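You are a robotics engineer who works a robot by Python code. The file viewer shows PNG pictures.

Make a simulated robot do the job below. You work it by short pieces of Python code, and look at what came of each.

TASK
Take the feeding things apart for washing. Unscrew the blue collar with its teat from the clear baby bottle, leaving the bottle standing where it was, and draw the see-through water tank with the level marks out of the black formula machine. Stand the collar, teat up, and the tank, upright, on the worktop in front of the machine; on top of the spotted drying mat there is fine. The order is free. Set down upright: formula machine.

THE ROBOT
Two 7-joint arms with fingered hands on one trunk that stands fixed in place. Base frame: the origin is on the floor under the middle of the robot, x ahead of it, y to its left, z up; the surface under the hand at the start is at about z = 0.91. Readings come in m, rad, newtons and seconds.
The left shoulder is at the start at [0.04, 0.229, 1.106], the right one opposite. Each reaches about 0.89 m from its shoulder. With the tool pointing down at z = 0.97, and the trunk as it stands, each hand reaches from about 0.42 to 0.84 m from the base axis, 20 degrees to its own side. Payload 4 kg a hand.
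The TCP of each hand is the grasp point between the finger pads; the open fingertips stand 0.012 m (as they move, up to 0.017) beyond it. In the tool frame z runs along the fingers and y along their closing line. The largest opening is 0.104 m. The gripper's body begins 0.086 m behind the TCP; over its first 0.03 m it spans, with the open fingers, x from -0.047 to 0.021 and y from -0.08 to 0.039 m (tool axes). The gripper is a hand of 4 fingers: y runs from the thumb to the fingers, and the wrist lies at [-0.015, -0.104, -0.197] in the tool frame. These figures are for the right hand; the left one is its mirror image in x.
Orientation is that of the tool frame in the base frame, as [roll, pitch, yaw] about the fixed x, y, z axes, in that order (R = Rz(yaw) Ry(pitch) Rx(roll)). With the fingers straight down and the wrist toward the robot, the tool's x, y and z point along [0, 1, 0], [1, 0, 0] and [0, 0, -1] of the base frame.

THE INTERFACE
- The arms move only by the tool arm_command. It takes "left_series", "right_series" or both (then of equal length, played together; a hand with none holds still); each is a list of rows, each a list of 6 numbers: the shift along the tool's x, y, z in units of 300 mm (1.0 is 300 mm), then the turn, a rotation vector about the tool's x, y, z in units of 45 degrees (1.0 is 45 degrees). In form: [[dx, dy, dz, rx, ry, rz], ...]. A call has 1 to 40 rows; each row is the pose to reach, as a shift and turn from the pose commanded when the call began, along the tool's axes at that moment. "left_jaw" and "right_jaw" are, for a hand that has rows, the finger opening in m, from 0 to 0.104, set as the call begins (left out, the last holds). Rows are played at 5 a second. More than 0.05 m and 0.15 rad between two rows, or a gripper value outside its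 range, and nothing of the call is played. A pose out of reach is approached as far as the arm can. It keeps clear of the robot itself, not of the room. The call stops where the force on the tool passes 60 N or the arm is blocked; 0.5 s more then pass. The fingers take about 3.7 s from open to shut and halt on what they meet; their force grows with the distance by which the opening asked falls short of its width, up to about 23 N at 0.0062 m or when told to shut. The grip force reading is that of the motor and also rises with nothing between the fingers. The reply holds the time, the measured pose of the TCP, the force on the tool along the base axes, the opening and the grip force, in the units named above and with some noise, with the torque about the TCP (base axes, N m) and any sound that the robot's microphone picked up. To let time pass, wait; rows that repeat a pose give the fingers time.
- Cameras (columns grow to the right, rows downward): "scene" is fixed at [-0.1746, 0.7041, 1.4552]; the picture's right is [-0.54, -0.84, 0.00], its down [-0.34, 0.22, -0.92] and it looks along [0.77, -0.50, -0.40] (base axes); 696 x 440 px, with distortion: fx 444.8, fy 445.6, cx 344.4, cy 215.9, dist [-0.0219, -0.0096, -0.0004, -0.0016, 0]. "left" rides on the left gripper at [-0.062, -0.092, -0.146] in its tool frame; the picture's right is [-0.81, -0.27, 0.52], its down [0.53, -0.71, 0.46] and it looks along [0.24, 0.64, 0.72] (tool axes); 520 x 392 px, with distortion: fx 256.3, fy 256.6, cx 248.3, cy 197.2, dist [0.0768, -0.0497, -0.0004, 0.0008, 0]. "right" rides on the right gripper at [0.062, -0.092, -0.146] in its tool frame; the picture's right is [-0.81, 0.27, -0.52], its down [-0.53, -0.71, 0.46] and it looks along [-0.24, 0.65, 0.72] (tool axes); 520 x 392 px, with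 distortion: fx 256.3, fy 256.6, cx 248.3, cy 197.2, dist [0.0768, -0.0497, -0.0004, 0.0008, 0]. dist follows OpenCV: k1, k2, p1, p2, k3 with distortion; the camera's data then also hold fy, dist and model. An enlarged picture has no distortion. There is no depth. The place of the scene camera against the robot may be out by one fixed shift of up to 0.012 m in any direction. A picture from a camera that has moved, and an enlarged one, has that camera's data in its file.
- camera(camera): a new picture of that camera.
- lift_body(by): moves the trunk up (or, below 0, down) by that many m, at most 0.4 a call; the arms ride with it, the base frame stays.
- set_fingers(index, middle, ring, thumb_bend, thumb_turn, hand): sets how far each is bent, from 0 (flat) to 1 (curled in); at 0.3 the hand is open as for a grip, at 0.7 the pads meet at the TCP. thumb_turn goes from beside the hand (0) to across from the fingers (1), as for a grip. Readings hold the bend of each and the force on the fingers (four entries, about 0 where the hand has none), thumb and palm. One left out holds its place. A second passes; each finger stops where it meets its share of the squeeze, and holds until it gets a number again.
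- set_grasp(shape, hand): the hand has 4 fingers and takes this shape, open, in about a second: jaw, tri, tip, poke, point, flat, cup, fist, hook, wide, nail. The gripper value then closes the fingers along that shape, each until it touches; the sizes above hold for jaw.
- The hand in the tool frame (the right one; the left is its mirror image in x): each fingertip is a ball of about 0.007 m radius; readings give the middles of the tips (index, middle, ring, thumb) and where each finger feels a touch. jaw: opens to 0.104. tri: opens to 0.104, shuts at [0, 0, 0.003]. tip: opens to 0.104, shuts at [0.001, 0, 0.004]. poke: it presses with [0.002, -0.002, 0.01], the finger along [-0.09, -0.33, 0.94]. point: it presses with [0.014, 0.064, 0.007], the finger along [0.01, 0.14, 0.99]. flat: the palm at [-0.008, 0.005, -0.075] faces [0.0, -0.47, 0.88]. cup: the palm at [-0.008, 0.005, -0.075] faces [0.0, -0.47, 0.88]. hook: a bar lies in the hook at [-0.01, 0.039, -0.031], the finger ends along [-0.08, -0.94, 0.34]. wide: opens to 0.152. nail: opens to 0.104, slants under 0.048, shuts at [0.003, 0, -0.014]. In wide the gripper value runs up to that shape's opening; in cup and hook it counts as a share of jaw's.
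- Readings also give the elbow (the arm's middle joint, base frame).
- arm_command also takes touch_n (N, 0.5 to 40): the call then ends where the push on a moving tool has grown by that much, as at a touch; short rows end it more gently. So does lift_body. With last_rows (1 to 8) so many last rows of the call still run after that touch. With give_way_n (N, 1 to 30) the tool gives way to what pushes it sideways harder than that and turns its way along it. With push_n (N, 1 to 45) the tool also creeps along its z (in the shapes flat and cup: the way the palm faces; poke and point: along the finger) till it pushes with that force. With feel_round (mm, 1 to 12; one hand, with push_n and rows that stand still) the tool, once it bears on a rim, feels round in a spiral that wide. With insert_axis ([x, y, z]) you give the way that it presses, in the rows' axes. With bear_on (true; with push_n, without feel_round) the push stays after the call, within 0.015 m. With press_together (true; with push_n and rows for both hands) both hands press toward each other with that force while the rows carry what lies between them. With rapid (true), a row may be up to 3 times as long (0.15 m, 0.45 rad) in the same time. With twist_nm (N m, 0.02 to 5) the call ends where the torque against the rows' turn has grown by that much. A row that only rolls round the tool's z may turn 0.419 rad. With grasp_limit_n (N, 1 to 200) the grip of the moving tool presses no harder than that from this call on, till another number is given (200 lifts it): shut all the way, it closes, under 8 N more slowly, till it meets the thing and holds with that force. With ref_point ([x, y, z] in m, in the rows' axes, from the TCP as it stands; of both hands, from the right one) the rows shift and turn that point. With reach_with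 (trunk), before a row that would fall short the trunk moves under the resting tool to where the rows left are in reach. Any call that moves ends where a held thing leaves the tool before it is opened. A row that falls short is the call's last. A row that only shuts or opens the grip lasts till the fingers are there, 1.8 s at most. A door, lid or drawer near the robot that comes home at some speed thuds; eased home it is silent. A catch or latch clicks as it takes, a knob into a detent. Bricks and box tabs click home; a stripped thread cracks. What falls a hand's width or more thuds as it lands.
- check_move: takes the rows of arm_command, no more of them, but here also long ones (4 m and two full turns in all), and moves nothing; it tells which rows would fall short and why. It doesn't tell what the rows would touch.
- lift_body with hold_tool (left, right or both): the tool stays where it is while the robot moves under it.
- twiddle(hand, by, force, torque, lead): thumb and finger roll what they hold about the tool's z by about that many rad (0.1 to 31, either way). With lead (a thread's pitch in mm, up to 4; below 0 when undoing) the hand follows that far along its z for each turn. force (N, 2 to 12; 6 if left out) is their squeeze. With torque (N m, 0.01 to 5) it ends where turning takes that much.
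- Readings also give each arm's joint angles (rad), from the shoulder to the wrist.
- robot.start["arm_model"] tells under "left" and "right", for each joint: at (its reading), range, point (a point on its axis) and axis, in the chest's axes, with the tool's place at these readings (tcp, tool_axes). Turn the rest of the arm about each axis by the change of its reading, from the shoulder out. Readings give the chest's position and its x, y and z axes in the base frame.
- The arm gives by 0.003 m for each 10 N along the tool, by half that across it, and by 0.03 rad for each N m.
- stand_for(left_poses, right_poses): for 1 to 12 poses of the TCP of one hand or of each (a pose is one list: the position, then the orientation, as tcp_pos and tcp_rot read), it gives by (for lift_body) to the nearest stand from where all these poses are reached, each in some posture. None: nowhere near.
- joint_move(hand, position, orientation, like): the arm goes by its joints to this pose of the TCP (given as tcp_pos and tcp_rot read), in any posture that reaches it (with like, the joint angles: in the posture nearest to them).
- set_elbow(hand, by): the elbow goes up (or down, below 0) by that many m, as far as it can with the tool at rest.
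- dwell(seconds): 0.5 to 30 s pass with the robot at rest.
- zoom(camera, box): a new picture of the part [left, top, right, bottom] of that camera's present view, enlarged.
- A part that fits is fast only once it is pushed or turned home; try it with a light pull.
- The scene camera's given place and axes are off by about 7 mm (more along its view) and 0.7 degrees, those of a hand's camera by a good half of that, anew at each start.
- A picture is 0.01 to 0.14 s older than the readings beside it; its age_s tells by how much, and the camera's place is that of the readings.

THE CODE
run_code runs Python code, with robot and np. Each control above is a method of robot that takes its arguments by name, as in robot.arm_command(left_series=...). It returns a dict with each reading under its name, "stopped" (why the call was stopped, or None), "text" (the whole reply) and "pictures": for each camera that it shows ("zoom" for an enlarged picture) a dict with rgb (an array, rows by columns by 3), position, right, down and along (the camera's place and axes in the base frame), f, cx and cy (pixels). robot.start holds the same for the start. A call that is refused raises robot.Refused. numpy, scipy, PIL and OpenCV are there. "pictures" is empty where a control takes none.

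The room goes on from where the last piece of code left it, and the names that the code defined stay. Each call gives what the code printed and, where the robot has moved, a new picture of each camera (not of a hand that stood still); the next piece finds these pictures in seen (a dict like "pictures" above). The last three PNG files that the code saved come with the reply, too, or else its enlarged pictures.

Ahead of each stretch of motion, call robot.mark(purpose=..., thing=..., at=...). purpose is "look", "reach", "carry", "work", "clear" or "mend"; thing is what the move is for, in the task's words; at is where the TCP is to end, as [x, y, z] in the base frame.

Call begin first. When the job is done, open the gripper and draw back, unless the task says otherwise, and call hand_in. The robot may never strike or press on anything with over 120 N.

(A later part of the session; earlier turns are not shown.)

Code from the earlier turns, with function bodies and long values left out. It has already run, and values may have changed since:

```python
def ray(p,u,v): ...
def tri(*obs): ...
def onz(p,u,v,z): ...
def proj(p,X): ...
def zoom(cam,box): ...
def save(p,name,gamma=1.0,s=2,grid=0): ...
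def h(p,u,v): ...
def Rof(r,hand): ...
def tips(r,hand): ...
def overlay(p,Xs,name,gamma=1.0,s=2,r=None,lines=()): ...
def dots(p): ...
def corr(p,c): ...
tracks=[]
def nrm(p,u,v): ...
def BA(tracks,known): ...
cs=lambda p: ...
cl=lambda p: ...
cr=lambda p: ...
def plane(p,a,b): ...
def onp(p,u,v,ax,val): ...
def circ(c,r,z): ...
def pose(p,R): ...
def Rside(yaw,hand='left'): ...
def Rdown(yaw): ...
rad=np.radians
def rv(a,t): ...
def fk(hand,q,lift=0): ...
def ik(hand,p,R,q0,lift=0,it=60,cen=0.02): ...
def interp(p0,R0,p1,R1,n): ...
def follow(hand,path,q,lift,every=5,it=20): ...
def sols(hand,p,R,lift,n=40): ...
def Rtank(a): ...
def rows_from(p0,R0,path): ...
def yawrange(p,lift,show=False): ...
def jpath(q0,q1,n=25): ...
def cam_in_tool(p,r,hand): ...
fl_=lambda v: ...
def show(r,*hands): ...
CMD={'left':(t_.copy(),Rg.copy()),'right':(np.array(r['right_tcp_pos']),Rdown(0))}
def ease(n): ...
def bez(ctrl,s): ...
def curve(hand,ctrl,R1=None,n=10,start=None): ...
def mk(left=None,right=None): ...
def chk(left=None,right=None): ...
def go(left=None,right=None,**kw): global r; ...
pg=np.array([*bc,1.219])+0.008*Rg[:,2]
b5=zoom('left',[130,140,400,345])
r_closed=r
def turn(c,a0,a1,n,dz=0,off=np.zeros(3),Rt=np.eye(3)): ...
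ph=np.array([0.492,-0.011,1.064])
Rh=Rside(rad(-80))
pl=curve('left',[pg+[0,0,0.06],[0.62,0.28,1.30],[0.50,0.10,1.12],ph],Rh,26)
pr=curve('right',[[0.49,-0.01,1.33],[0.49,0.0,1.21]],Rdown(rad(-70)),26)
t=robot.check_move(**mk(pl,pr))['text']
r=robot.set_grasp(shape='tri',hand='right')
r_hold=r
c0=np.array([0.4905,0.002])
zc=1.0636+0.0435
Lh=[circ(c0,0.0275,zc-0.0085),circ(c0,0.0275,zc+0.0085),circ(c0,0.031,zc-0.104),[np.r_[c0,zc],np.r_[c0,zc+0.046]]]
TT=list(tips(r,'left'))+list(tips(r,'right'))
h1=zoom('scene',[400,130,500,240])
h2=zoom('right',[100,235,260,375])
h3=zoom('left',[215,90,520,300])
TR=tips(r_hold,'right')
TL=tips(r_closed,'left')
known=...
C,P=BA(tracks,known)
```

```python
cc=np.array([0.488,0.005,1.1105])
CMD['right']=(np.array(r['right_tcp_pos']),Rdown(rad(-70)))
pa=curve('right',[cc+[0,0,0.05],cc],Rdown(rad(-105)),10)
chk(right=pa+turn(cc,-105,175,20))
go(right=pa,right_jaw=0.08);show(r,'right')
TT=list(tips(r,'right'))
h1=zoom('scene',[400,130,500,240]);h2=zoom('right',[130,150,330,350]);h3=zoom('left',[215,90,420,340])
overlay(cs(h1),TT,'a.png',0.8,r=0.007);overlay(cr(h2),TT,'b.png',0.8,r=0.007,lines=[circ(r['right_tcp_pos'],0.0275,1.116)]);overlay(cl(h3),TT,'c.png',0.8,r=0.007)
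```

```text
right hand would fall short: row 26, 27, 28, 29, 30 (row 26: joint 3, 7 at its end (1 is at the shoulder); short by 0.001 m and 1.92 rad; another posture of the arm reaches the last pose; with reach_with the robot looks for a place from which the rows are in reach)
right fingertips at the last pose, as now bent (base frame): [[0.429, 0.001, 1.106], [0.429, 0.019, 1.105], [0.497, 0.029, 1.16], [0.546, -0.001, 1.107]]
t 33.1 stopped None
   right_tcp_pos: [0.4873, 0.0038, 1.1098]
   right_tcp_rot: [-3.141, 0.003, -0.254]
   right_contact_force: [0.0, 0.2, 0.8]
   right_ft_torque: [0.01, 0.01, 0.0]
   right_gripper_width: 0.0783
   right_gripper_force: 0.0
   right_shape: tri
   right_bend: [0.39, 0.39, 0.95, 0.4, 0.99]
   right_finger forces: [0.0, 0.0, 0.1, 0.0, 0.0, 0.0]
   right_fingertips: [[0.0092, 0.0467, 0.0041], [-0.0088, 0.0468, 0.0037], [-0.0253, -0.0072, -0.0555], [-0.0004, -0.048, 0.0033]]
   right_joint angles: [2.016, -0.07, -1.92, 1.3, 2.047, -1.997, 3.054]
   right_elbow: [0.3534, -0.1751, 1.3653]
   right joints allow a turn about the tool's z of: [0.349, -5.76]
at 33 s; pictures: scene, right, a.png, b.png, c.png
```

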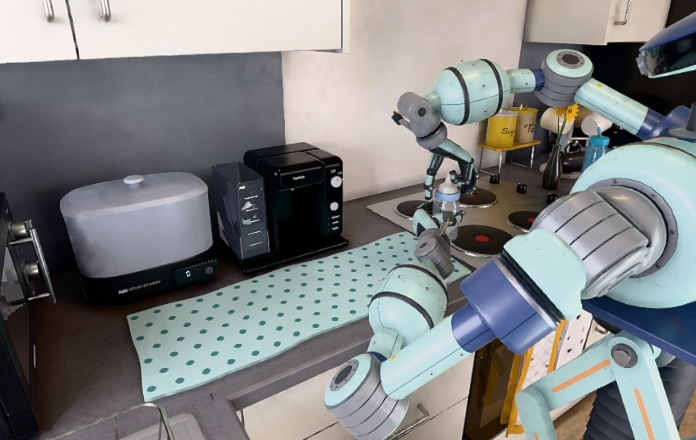

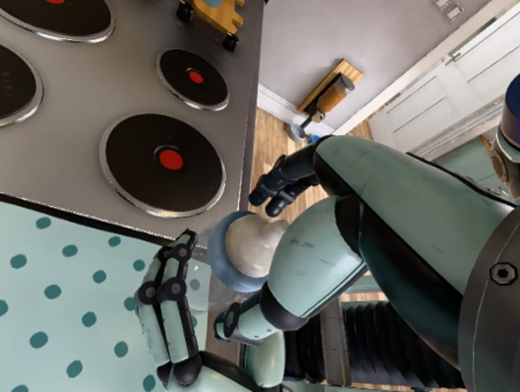

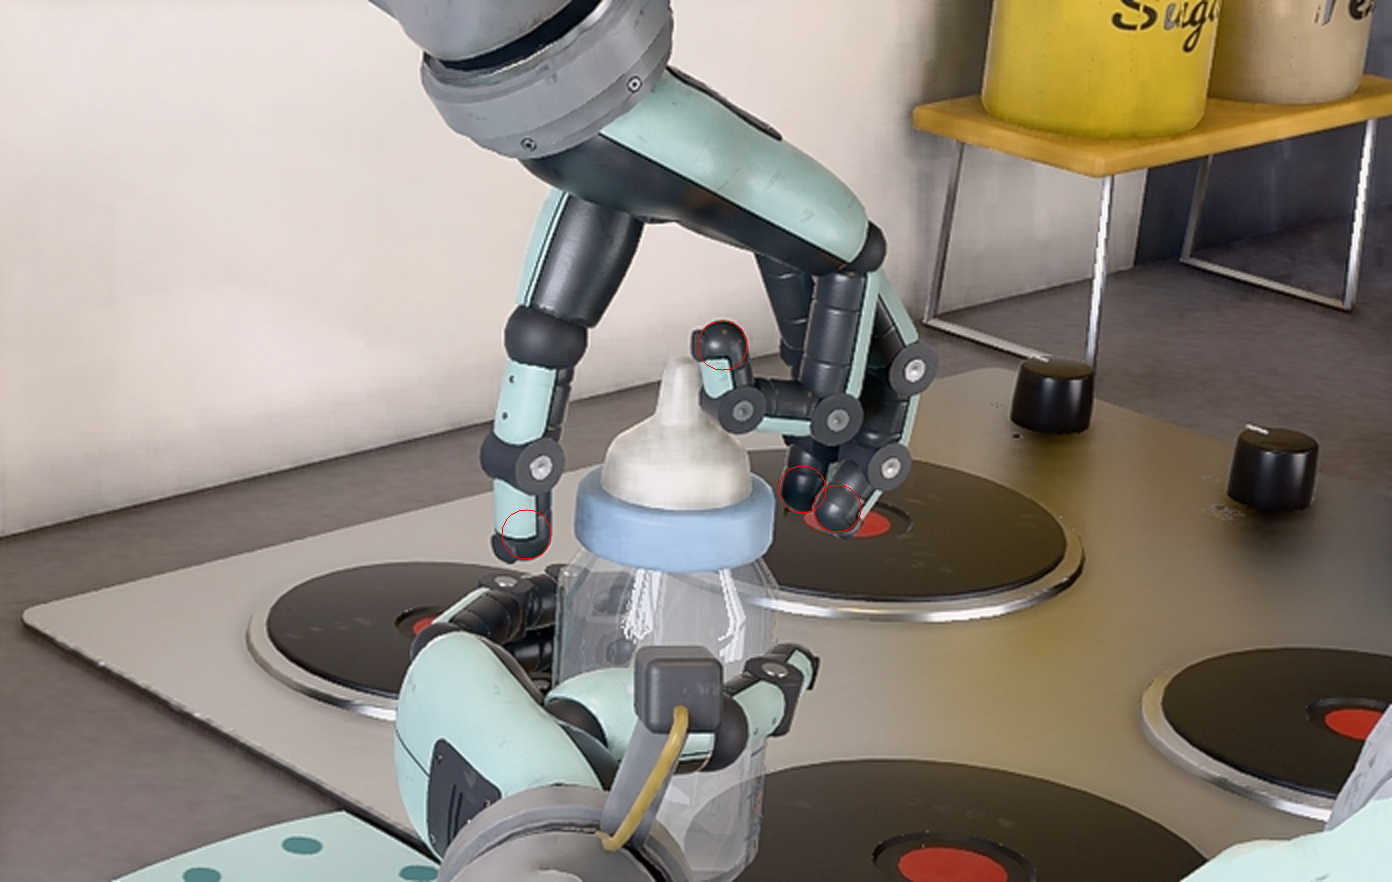

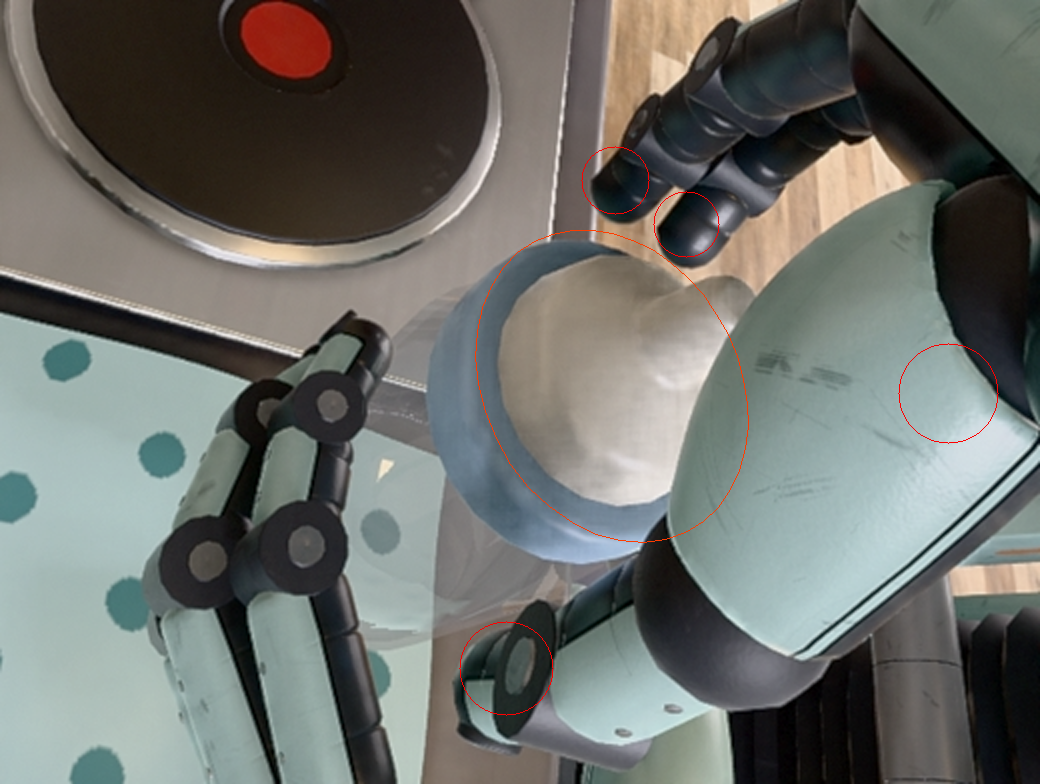

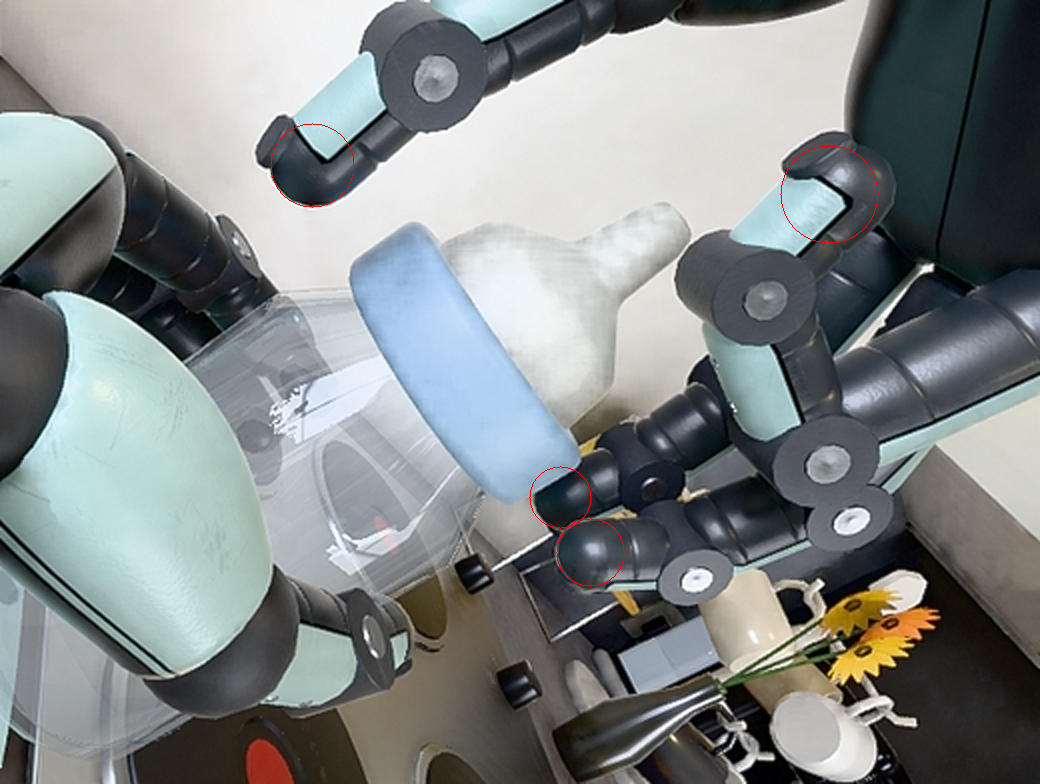

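```python
go(right=[CMD['right']]*2,right_jaw=0.0);show(r,'right','left')
chk(right=turn(cc,-105,195,40))
h3=zoom('left',[130,90,420,345]);save(h3,'a.png',0.8)
```

```text
t 35.4 stopped None
   left_tcp_pos: [0.4921, -0.0102, 1.0633]
   left_tcp_rot: [0.547, 1.568, -0.845]
   left_contact_force: [-1.2, 0.5, -2.1]
   left_mean force: [-0.03, 0.44, -0.54]
   left_ft_torque: [0.0, 0.0, 0.02]
   left_gripper_width: 0.042
   left_gripper_force: 22.7
   left_shape: jaw
   left_bend: [0.54, 0.54, 0.53, 0.55, 1.0]
   left_finger forces: [12.6, 7.3, 3.9, 0.0, 23.4, 0.0]
   left_fingertips: [[-0.0055, 0.0278, 0.0038], [0.0095, 0.0275, 0.004], [0.0283, 0.0302, 0.0], [-0.0004, -0.032, 0.003]]
   left_touch: [[-0.0062, 0.0244, 0.0024], [0.0097, 0.0234, 0.0022], [0.0276, 0.0247, -0.0021], [-0.0004, -0.0279, -0.0017]]
   left_joint angles: [0.473, 0.703, -0.902, 2.206, -0.148, -0.447, 2.494]
   left_elbow: [0.183, 0.4338, 0.9865]
   right_tcp_pos: [0.4872, 0.0036, 1.11]
   right_tcp_rot: [-3.141, 0.001, -0.254]
   right_contact_force: [-1.5, -0.4, 1.0]
   right_mean force: [-0.18, -0.19, 0.44]
   right_ft_torque: [0.01, 0.05, -0.03]
   right_gripper_width: 0.0431
   right_gripper_force: 23.0
   right_shape: tri
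   right_bend: [0.52, 0.53, 1.0, 0.55, 1.0]
   right_finger forces: [11.7, 11.3, 0.0, 0.0, 22.6, 0.0]
   right_fingertips: [[0.0102, 0.0315, 0.004], [-0.0092, 0.0303, 0.0045], [-0.0252, -0.0077, -0.0632], [0.0006, -0.0309, 0.0027]]
   right_touch: [[0.0078, 0.027, 0.0045], [-0.0066, 0.0255, 0.0042], -, [0.0005, -0.0269, 0.0026]]
   right_joint angles: [2.016, -0.07, -1.92, 1.302, 2.047, -1.998, 3.054]
   right_elbow: [0.3534, -0.1751, 1.3653]
   right joints allow a turn about the tool's z of: [0.349, -5.76]
right hand would fall short: row 24, 25, 26, 27, 28, 29, 30, 31, 32, 33, 34, 35, 36, 37, 38, 39, 40 (row 24: joint 3, 7 at its end (1 is at the shoulder); short by 0.001 m and 2.688 rad; another posture of the arm reaches the last pose; with reach_with the robot looks for a place from which the rows are in reach)
right fingertips at the last pose, as now bent (base frame): [[0.46, -0.013, 1.105], [0.456, 0.006, 1.105], [0.487, 0.031, 1.172], [0.517, 0.012, 1.106]]
at 35 s; pictures: scene, right, a.png
```

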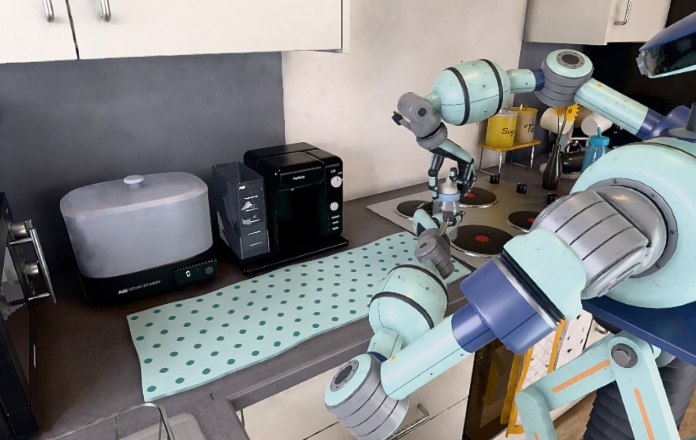

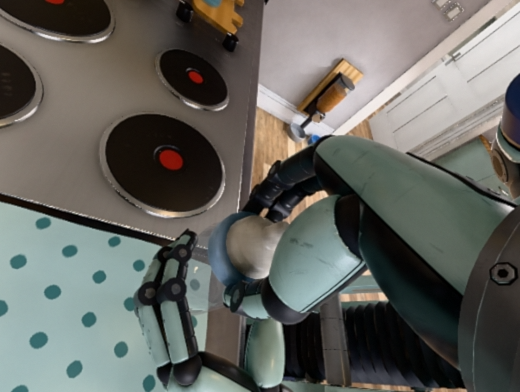

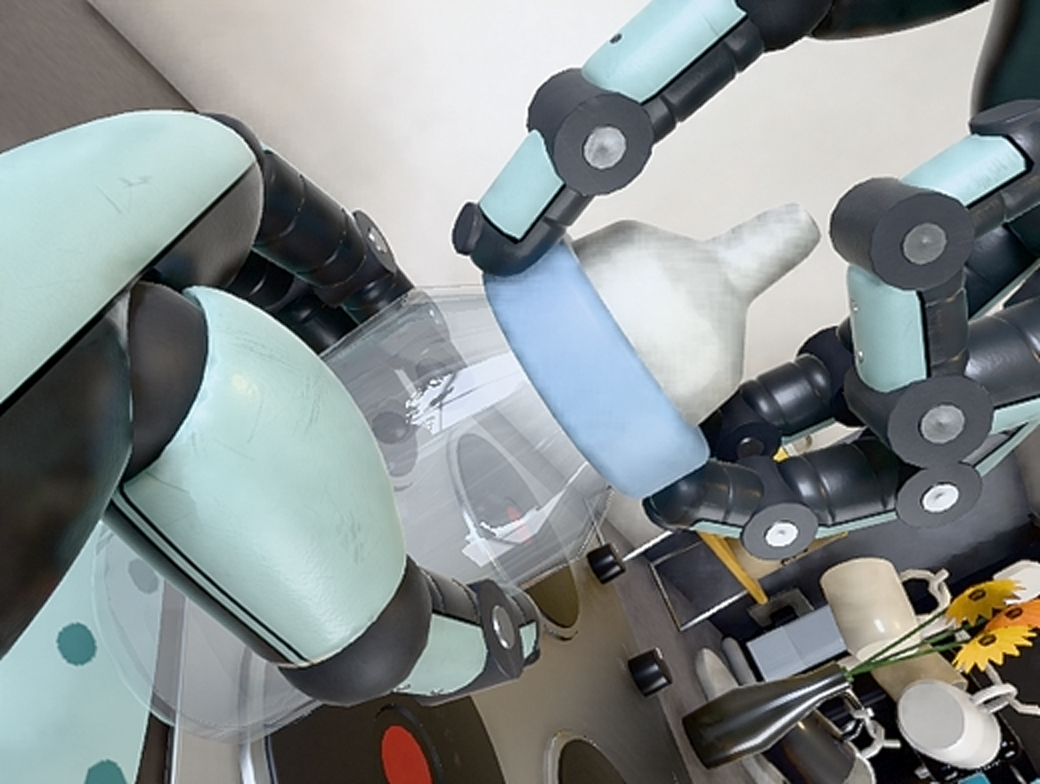

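```python
def brief(r):
    print('t',r['clock'],r['stopped'],'yaw %.0f'%(np.degrees(np.arctan2(Rof(r,'right')[1,1],Rof(r,'right')[0,1]))))
    for hh in('left','right'):
        print('  ',hh,r[hh+'_tcp_pos'],'F',r.get(hh+'_mean force',r[hh+'_contact_force']),'T',r[hh+'_ft_torque'],'w',r[hh+'_gripper_width'],r[hh+'_finger forces'],'q',r[hh+'_joint angles'])
    for l in r['text'].split('\n'):
        if not l.startswith(('left_','right_','chest','trunk','clock')): print('  ',l)
m0=zoom('scene',[425,185,480,245]);save(m0,'a.png',0.8,1)
robot.mark(purpose='work',thing='blue collar with its teat',at=fl_(cc))
go(right=turn(cc,-105,-45,9,0.0005));brief(r)
m1=zoom('scene',[425,185,480,245]);save(m1,'b.png',0.8,1)
h3=zoom('left',[130,90,420,345]);save(h3,'c.png',0.8)
chk(right=turn(CMD['right'][0],-45,195,32))
```

```text
t 37.6 None yaw -46
   left [0.4903, -0.0154, 1.0626] F [0.5, -9.5, -2.3] T [0.08, -0.21, 0.37] w 0.0348 [16.4, 0.1, 2.6, 0.0, 24.3, 0.1] q [0.466, 0.684, -0.901, 2.208, -0.164, -0.463, 2.489]
   right [0.4848, 0.0075, 1.1127] F [-0.7, 10.4, 3.1] T [0.37, 0.25, -0.35] w 0.0418 [8.1, 9.3, 0.0, 0.0, 26.5, 0.0] q [2.162, 0.08, -1.92, 1.772, 1.644, -1.649, 2.354]
   right joints allow a turn about the tool's z of: [1.396, -4.712]
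right hand would fall short: row 25, 26, 27, 28, 29, 30, 31, 32 (row 25: joint 3, 7 at its end (1 is at the shoulder); short by 0.002 m and 1.501 rad; another posture of the arm reaches the last pose; with reach_with the robot looks for a place from which the rows are in reach)
right fingertips at the last pose, as now bent (base frame): [[0.463, -0.011, 1.106], [0.458, 0.006, 1.106], [0.485, 0.03, 1.176], [0.521, 0.011, 1.107]]
at 38 s; pictures: scene, right, left, a.png, b.png, c.png
```

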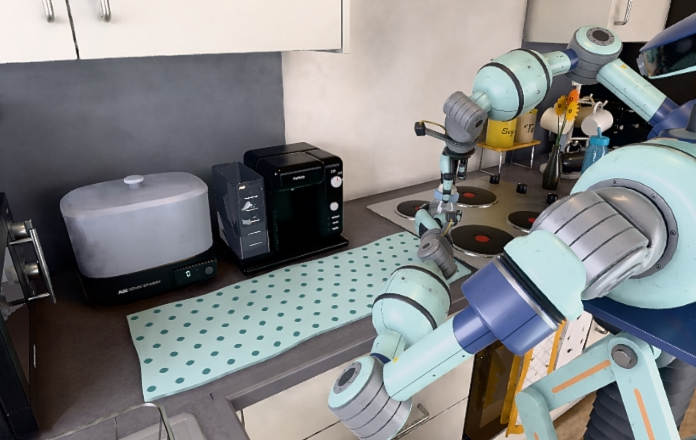

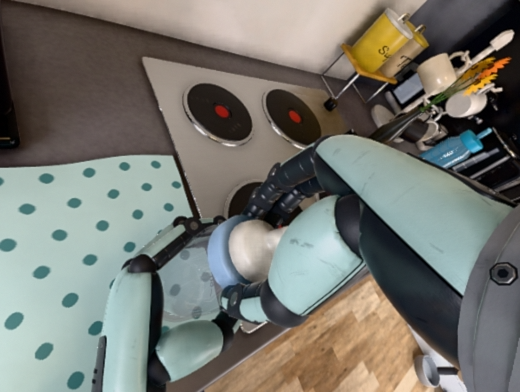

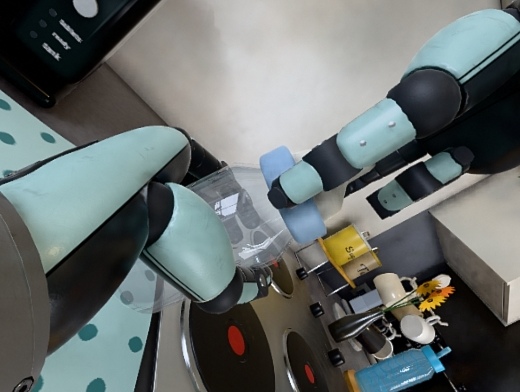

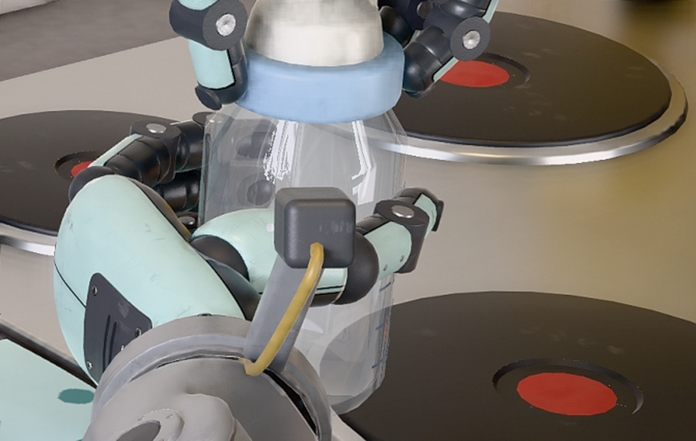

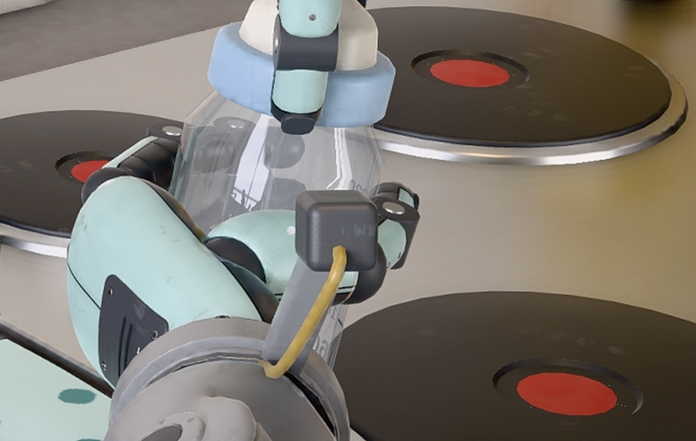

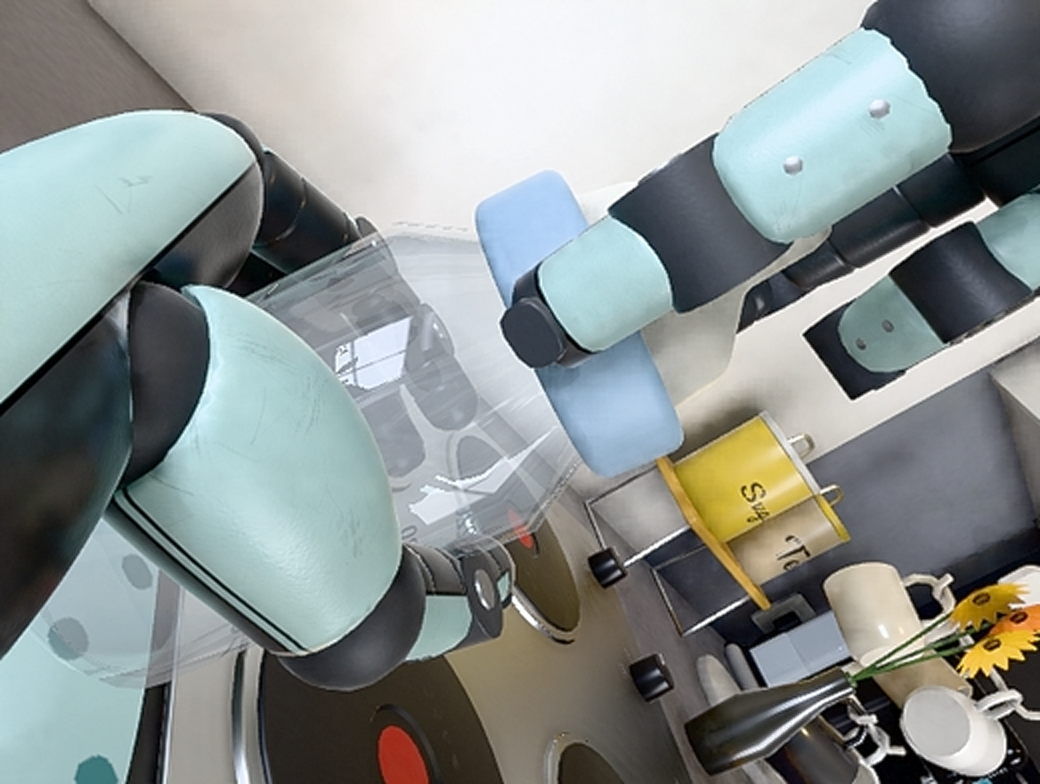

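```python
show(r,'left','right')
TT=list(tips(r,'right'))+list(tips(r,'left'))
h1=zoom('scene',[400,160,490,245]);h2=zoom('right',[100,170,320,392]);h3=zoom('left',[100,110,400,345])
overlay(cs(h1),TT,'a.png',0.8,r=0.007);overlay(cr(h2),TT,'b.png',0.6,r=0.007);overlay(cl(h3),TT,'c.png',1.0,r=0.007)
```

```text
t 37.6 stopped None
   left_tcp_pos: [0.4903, -0.0154, 1.0626]
   left_tcp_rot: [1.362, 1.566, -0.022]
   left_contact_force: [0.5, -9.5, -2.3]
   left_ft_torque: [0.08, -0.21, 0.37]
   left_gripper_width: 0.0348
   left_gripper_force: 23.1
   left_shape: jaw
   left_bend: [0.6, 0.63, 0.6, 0.55, 1.0]
   left_finger forces: [16.4, 0.1, 2.6, 0.0, 24.3, 0.1]
   left_fingertips: [[-0.0063, 0.0211, 0.0025], [0.0103, 0.0183, -0.0001], [0.0276, 0.0201, 0.0001], [0.0014, -0.02, 0.0019]]
   left_touch: [[-0.0087, 0.0307, -0.0267], -, [0.0315, 0.0301, -0.0509], [-0.0001, -0.0281, -0.0314]]
   left_joint angles: [0.466, 0.684, -0.901, 2.208, -0.164, -0.463, 2.489]
   left_elbow: [0.1826, 0.4294, 0.9839]
   right_tcp_pos: [0.4848, 0.0075, 1.1127]
   right_tcp_rot: [-3.13, -0.006, 0.772]
   right_contact_force: [-0.7, 10.4, 3.1]
   right_ft_torque: [0.37, 0.25, -0.35]
   right_gripper_width: 0.0418
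   right_gripper_force: 22.4
   right_shape: tri
   right_bend: [0.54, 0.54, 1.0, 0.55, 1.0]
   right_finger forces: [8.1, 9.3, 0.0, 0.0, 26.5, 0.0]
   right_fingertips: [[0.0094, 0.0281, 0.0038], [-0.0084, 0.028, 0.0035], [-0.0239, -0.0037, -0.0654], [0.0018, -0.0344, 0.003]]
   right_touch: [[0.0062, 0.0244, 0.004], [-0.0091, 0.0224, 0.0035], -, [0.0005, -0.0287, 0.0031]]
   right_joint angles: [2.162, 0.08, -1.92, 1.772, 1.644, -1.649, 2.354]
   right_elbow: [0.3355, -0.2287, 1.4093]
   right joints allow a turn about the tool's z of: [1.396, -4.712]
at 38 s; pictures: a.png, b.png, c.png
```

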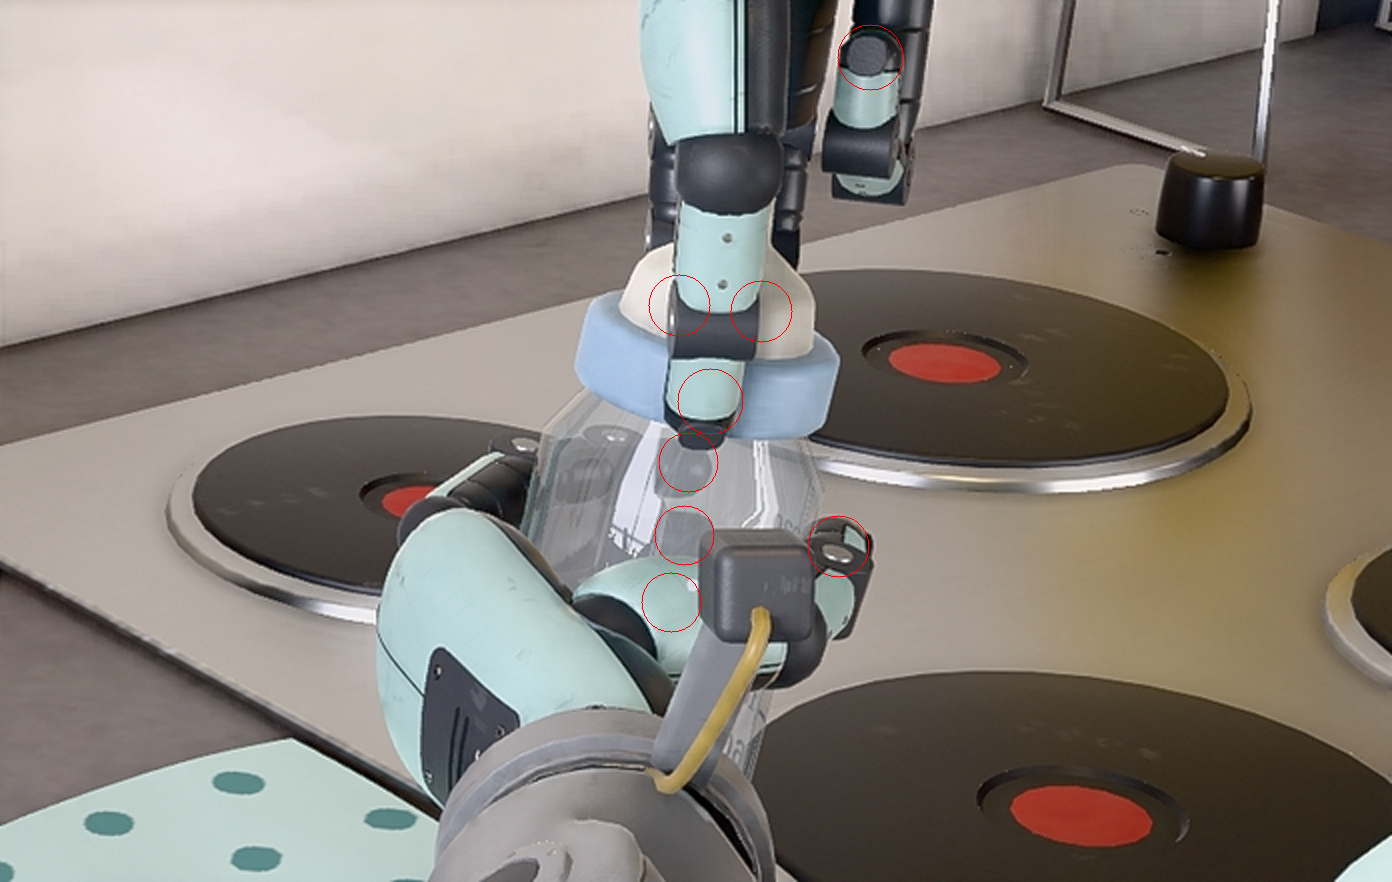

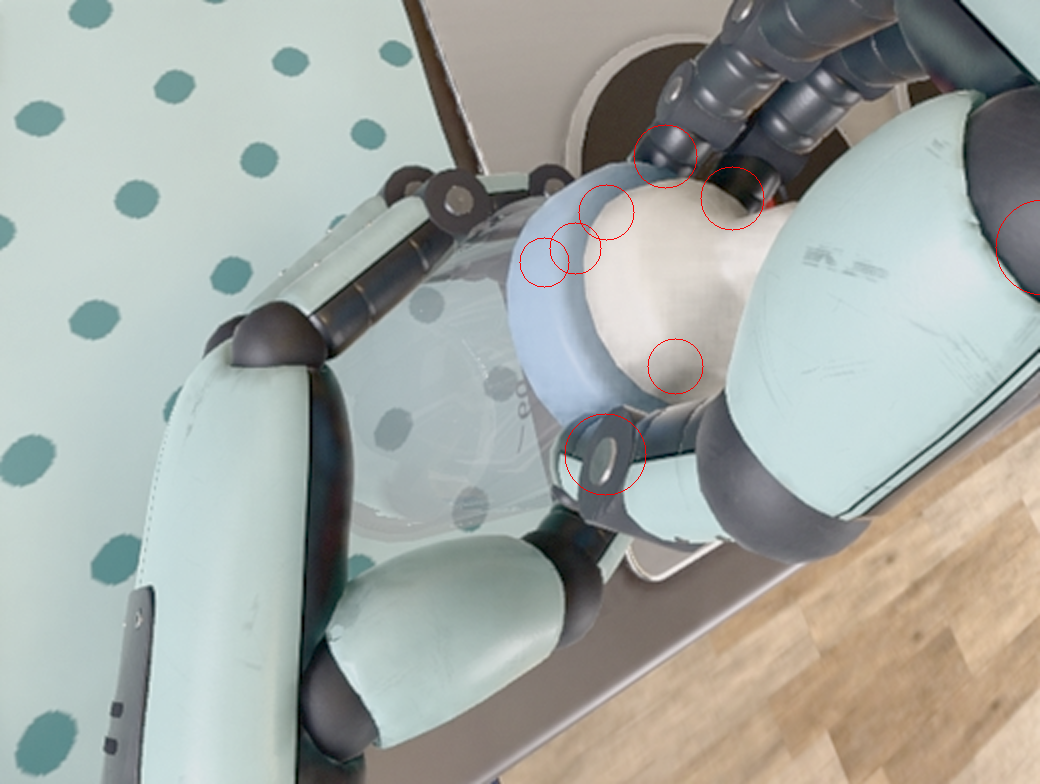

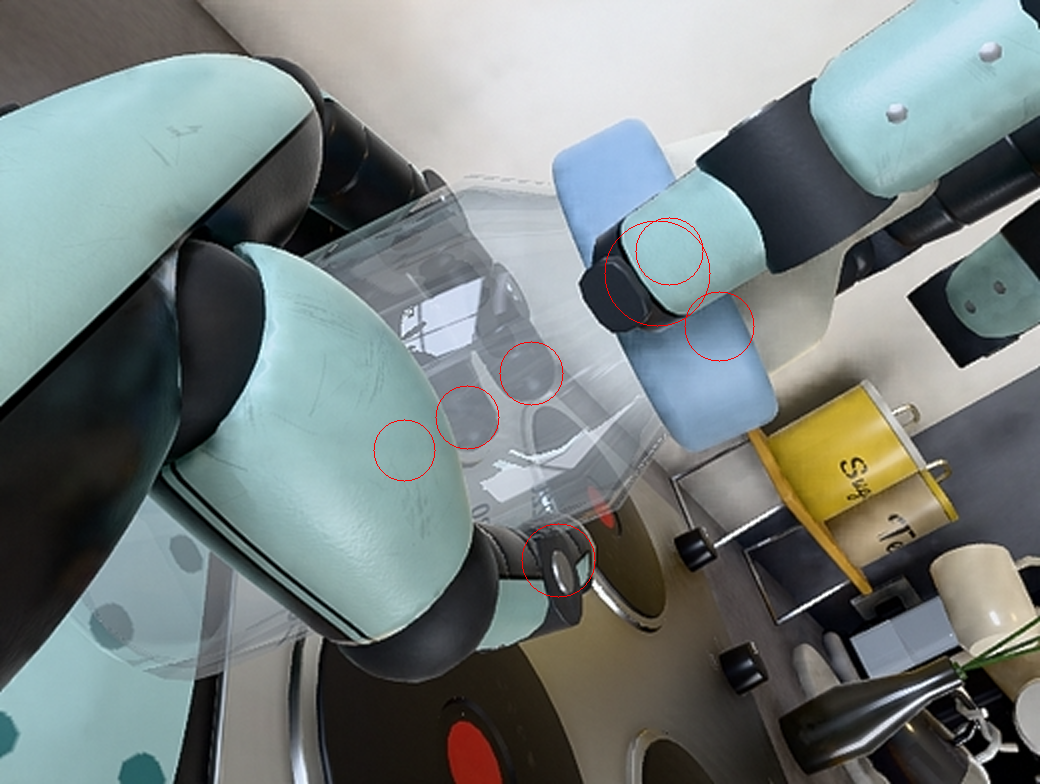

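```python
col,e=tri(h(cs(h1),706,366),h(cl(h3),662,283));print(col,e)
bot,e=tri(h(cr(h2),405,448),h(cl(h3),185,565));print(bot,e,np.linalg.norm(col-bot))
RL=Rof(r,'left');print(RL.T@(col-r['left_tcp_pos']),RL.T@(bot-r['left_tcp_pos']))
def bottle_lines(c,a):
    a=a/np.linalg.norm(a);u=np.cross(a,[1,0,0]);u/=np.linalg.norm(u);v=np.cross(a,u)
    return [[c+a*d+rr*(np.cos(t)*u+np.sin(t)*v) for t in np.linspace(0,2*np.pi,40)] for d,rr in((.008,.0275),(-.008,.0275),(-.0215,.031),(-.104,.031))]
BL=bottle_lines(col,col-bot);print((col-bot)/np.linalg.norm(col-bot))
overlay(cs(h1),[],'a.png',0.8,1,lines=BL);overlay(cr(h2),[],'b.png',0.8,lines=BL);overlay(cl(h3),[],'c.png',1.0,lines=BL)
```

```text
[0.4834 0.0128 1.107 ] [0.0002, 0.0002]
[0.4777 0.0271 1.01  ] [0.0039, 0.0039] 0.09821395012929678
[-0.04443555 -0.00133448 -0.02894669] [ 0.05253449 -0.00473471 -0.04415291]
[ 0.05803656 -0.1456005   0.98763974]
at 38 s; pictures: a.png, b.png, c.png
```

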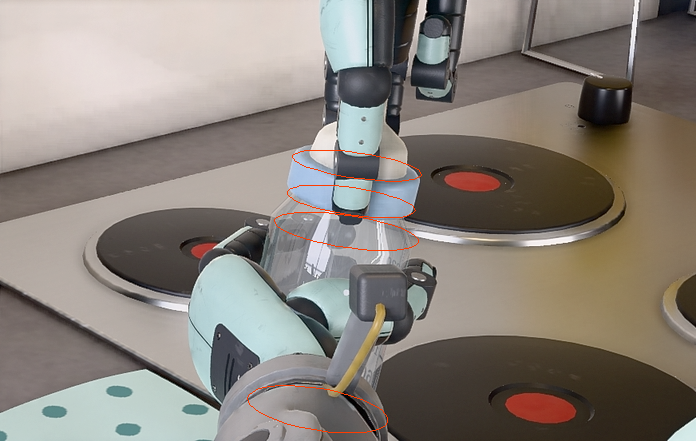

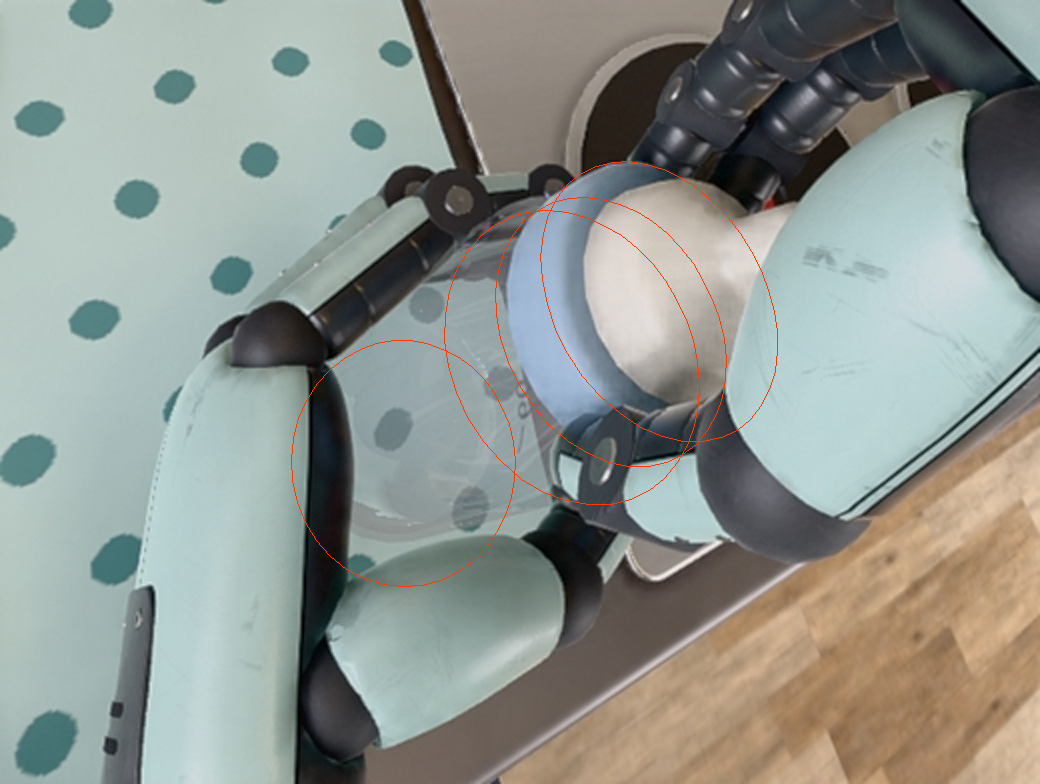

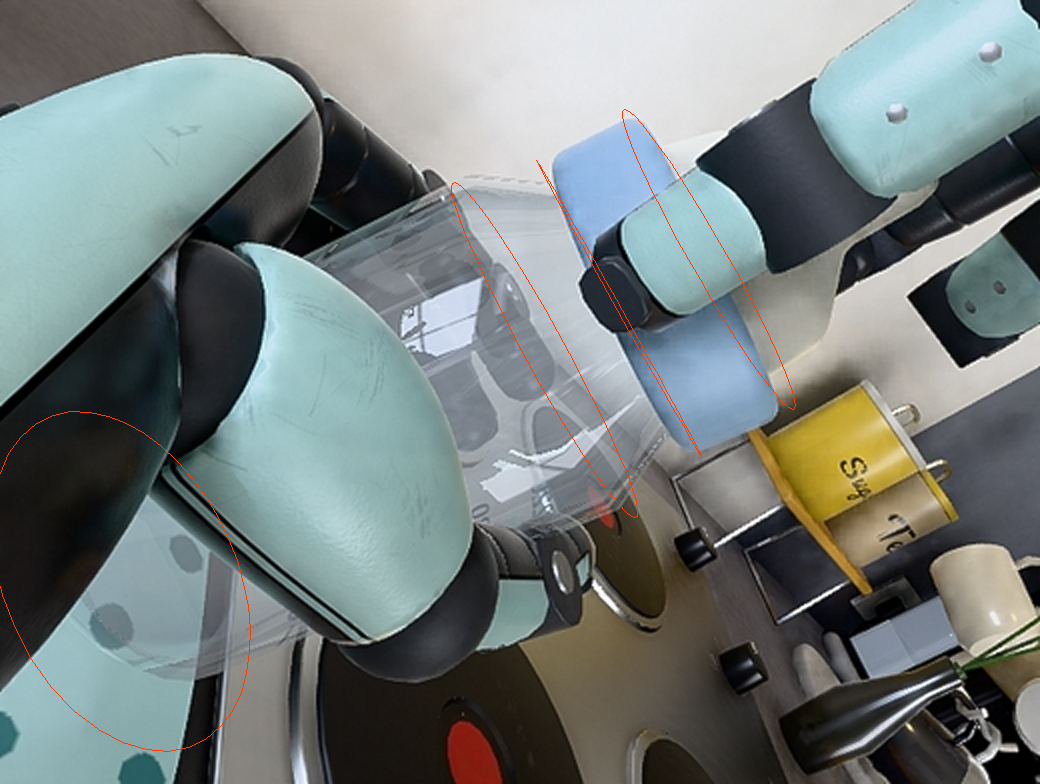

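```python
cc=np.array([0.487,0.026,1.111])
go(right=interp(*CMD['right'],cc,Rdown(rad(-25)),6)+[(cc,Rdown(rad(-25)))]);brief(r)
print(r['left_touch'],r['right_touch'],r['right_fingertips'])
m1=zoom('scene',[415,180,480,245]);save(m1,'b.png',0.8,1)
h3=zoom('left',[130,90,420,345]);save(h3,'c.png',0.8)
```

```text
t 39.2 None yaw -25
   left [0.491, -0.0097, 1.0609] F [-1.9, 3.8, -5.2] T [-0.22, 0.09, 0.08] w 0.0357 [17.8, 0.0, 0.0, 0.1, 19.0, 0.0] q [0.466, 0.703, -0.897, 2.208, -0.152, -0.449, 2.498]
   right [0.4881, 0.0237, 1.1125] F [2.6, -4.3, 4.7] T [-0.15, -0.19, -0.03] w 0.0416 [10.2, 13.6, 0.1, 0.0, 20.9, 0.1] q [2.155, 0.127, -1.894, 1.866, 1.485, -1.529, 2.117]
   right joints allow a turn about the tool's z of: [1.745, -4.363]
[[-0.0078, 0.0304, -0.0266], None, None, [-0.0025, -0.0287, -0.0312]] [[0.0073, 0.0254, 0.0037], [-0.0084, 0.0273, 0.0038], None, [-0.0034, -0.0264, 0.0034]] [[0.0097, 0.0291, 0.0041], [-0.0085, 0.0307, 0.0039], [-0.0239, -0.0037, -0.0654], [-0.0035, -0.0306, 0.003]]
at 39 s; pictures: scene, right, left, b.png, c.png
```

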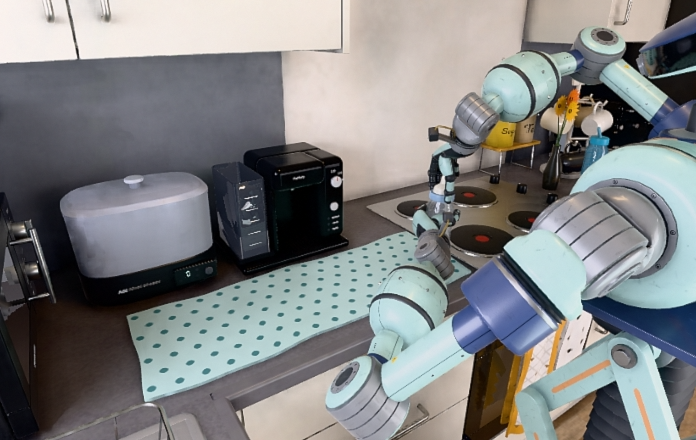

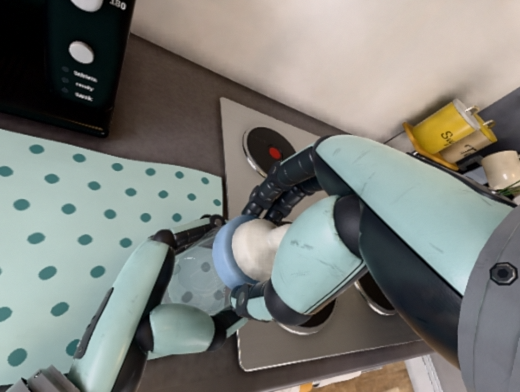

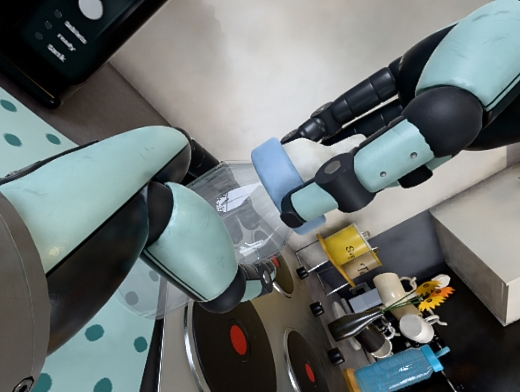

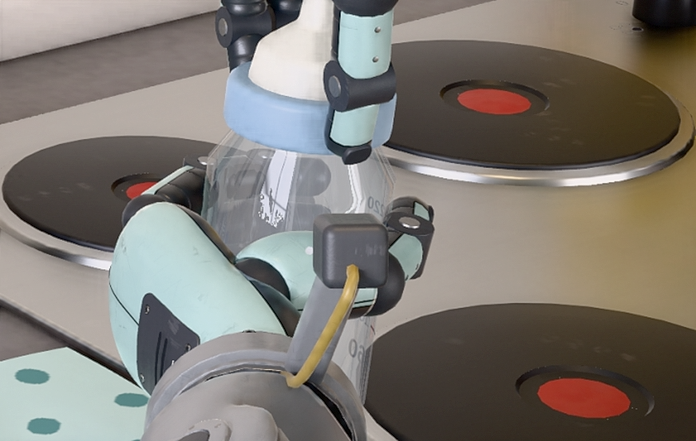

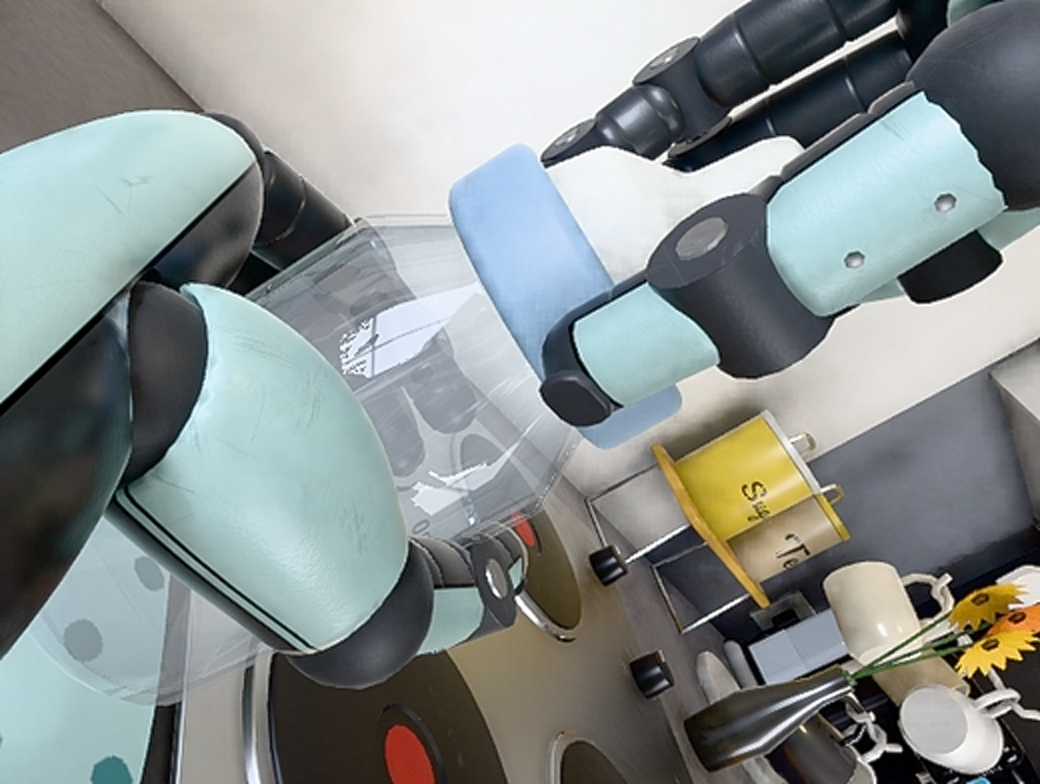

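```python
import re
def screw(a0,a1,c1,dz,step=8.3,nb=4):
    p0=CMD['right'][0];n=int(np.ceil(abs(a1-a0)/step));out=[]
    for i in range(1,n+1):
        s=i/n;b=min(1,i/nb);out.append((p0+(np.array(c1)-p0)*b+[0,0,dz*s],Rdown(rad(a0+(a1-a0)*s))))
    return out
def trim(pa):
    t=robot.check_move(**mk(right=pa))['text'];m=re.search(r'fall short: row (\d+)',t)
    print(t.split('\n')[0][:200]);return pa[:max(1,int(m.group(1))-3)] if m else pa
pa=trim(screw(-25,100,[0.4885,0.0225,1.114],0.0015))
go(right=pa+[pa[-1]]);brief(r)
print(r['left_touch'],r['right_touch'],r['right_fingertips'])
m1=zoom('scene',[415,180,480,245]);save(m1,'b.png',0.8,1)
h3=zoom('left',[130,90,420,345]);save(h3,'c.png',0.8)
_=trim(screw(100,220,CMD['right'][0],0.0015))
```

```text
every row is in reach
t 43.1 None yaw 100
   left [0.4929, -0.0102, 1.0628] F [1.3, -1.5, -1.9] T [-0.24, 0.04, 0.02] w 0.0347 [16.5, 0.1, 3.2, 0.0, 19.1, 0.0] q [0.471, 0.7, -0.899, 2.206, -0.15, -0.447, 2.498]
   right [0.4873, 0.0239, 1.1146] F [-2.0, 1.7, 0.4] T [0.24, -0.03, -0.06] w 0.0416 [11.0, 13.4, 0.1, 0.1, 23.0, 0.1] q [1.744, 0.469, -1.539, 1.642, 2.089, -1.115, -0.634]
   right joints allow a turn about the tool's z of: [4.014, -2.269]
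[[-0.0071, 0.0309, -0.0286], None, [0.0288, 0.0291, -0.0187], [-0.0006, -0.0271, -0.0326]] [[0.0083, 0.0255, 0.0043], [-0.0083, 0.0257, 0.0043], None, [0.0002, -0.0274, 0.0038]] [[0.0095, 0.0297, 0.0042], [-0.0085, 0.03, 0.0052], [-0.0239, -0.0037, -0.0654], [0.0004, -0.0314, 0.0027]]
every row is in reach
at 43 s; pictures: scene, right, b.png, c.png
```

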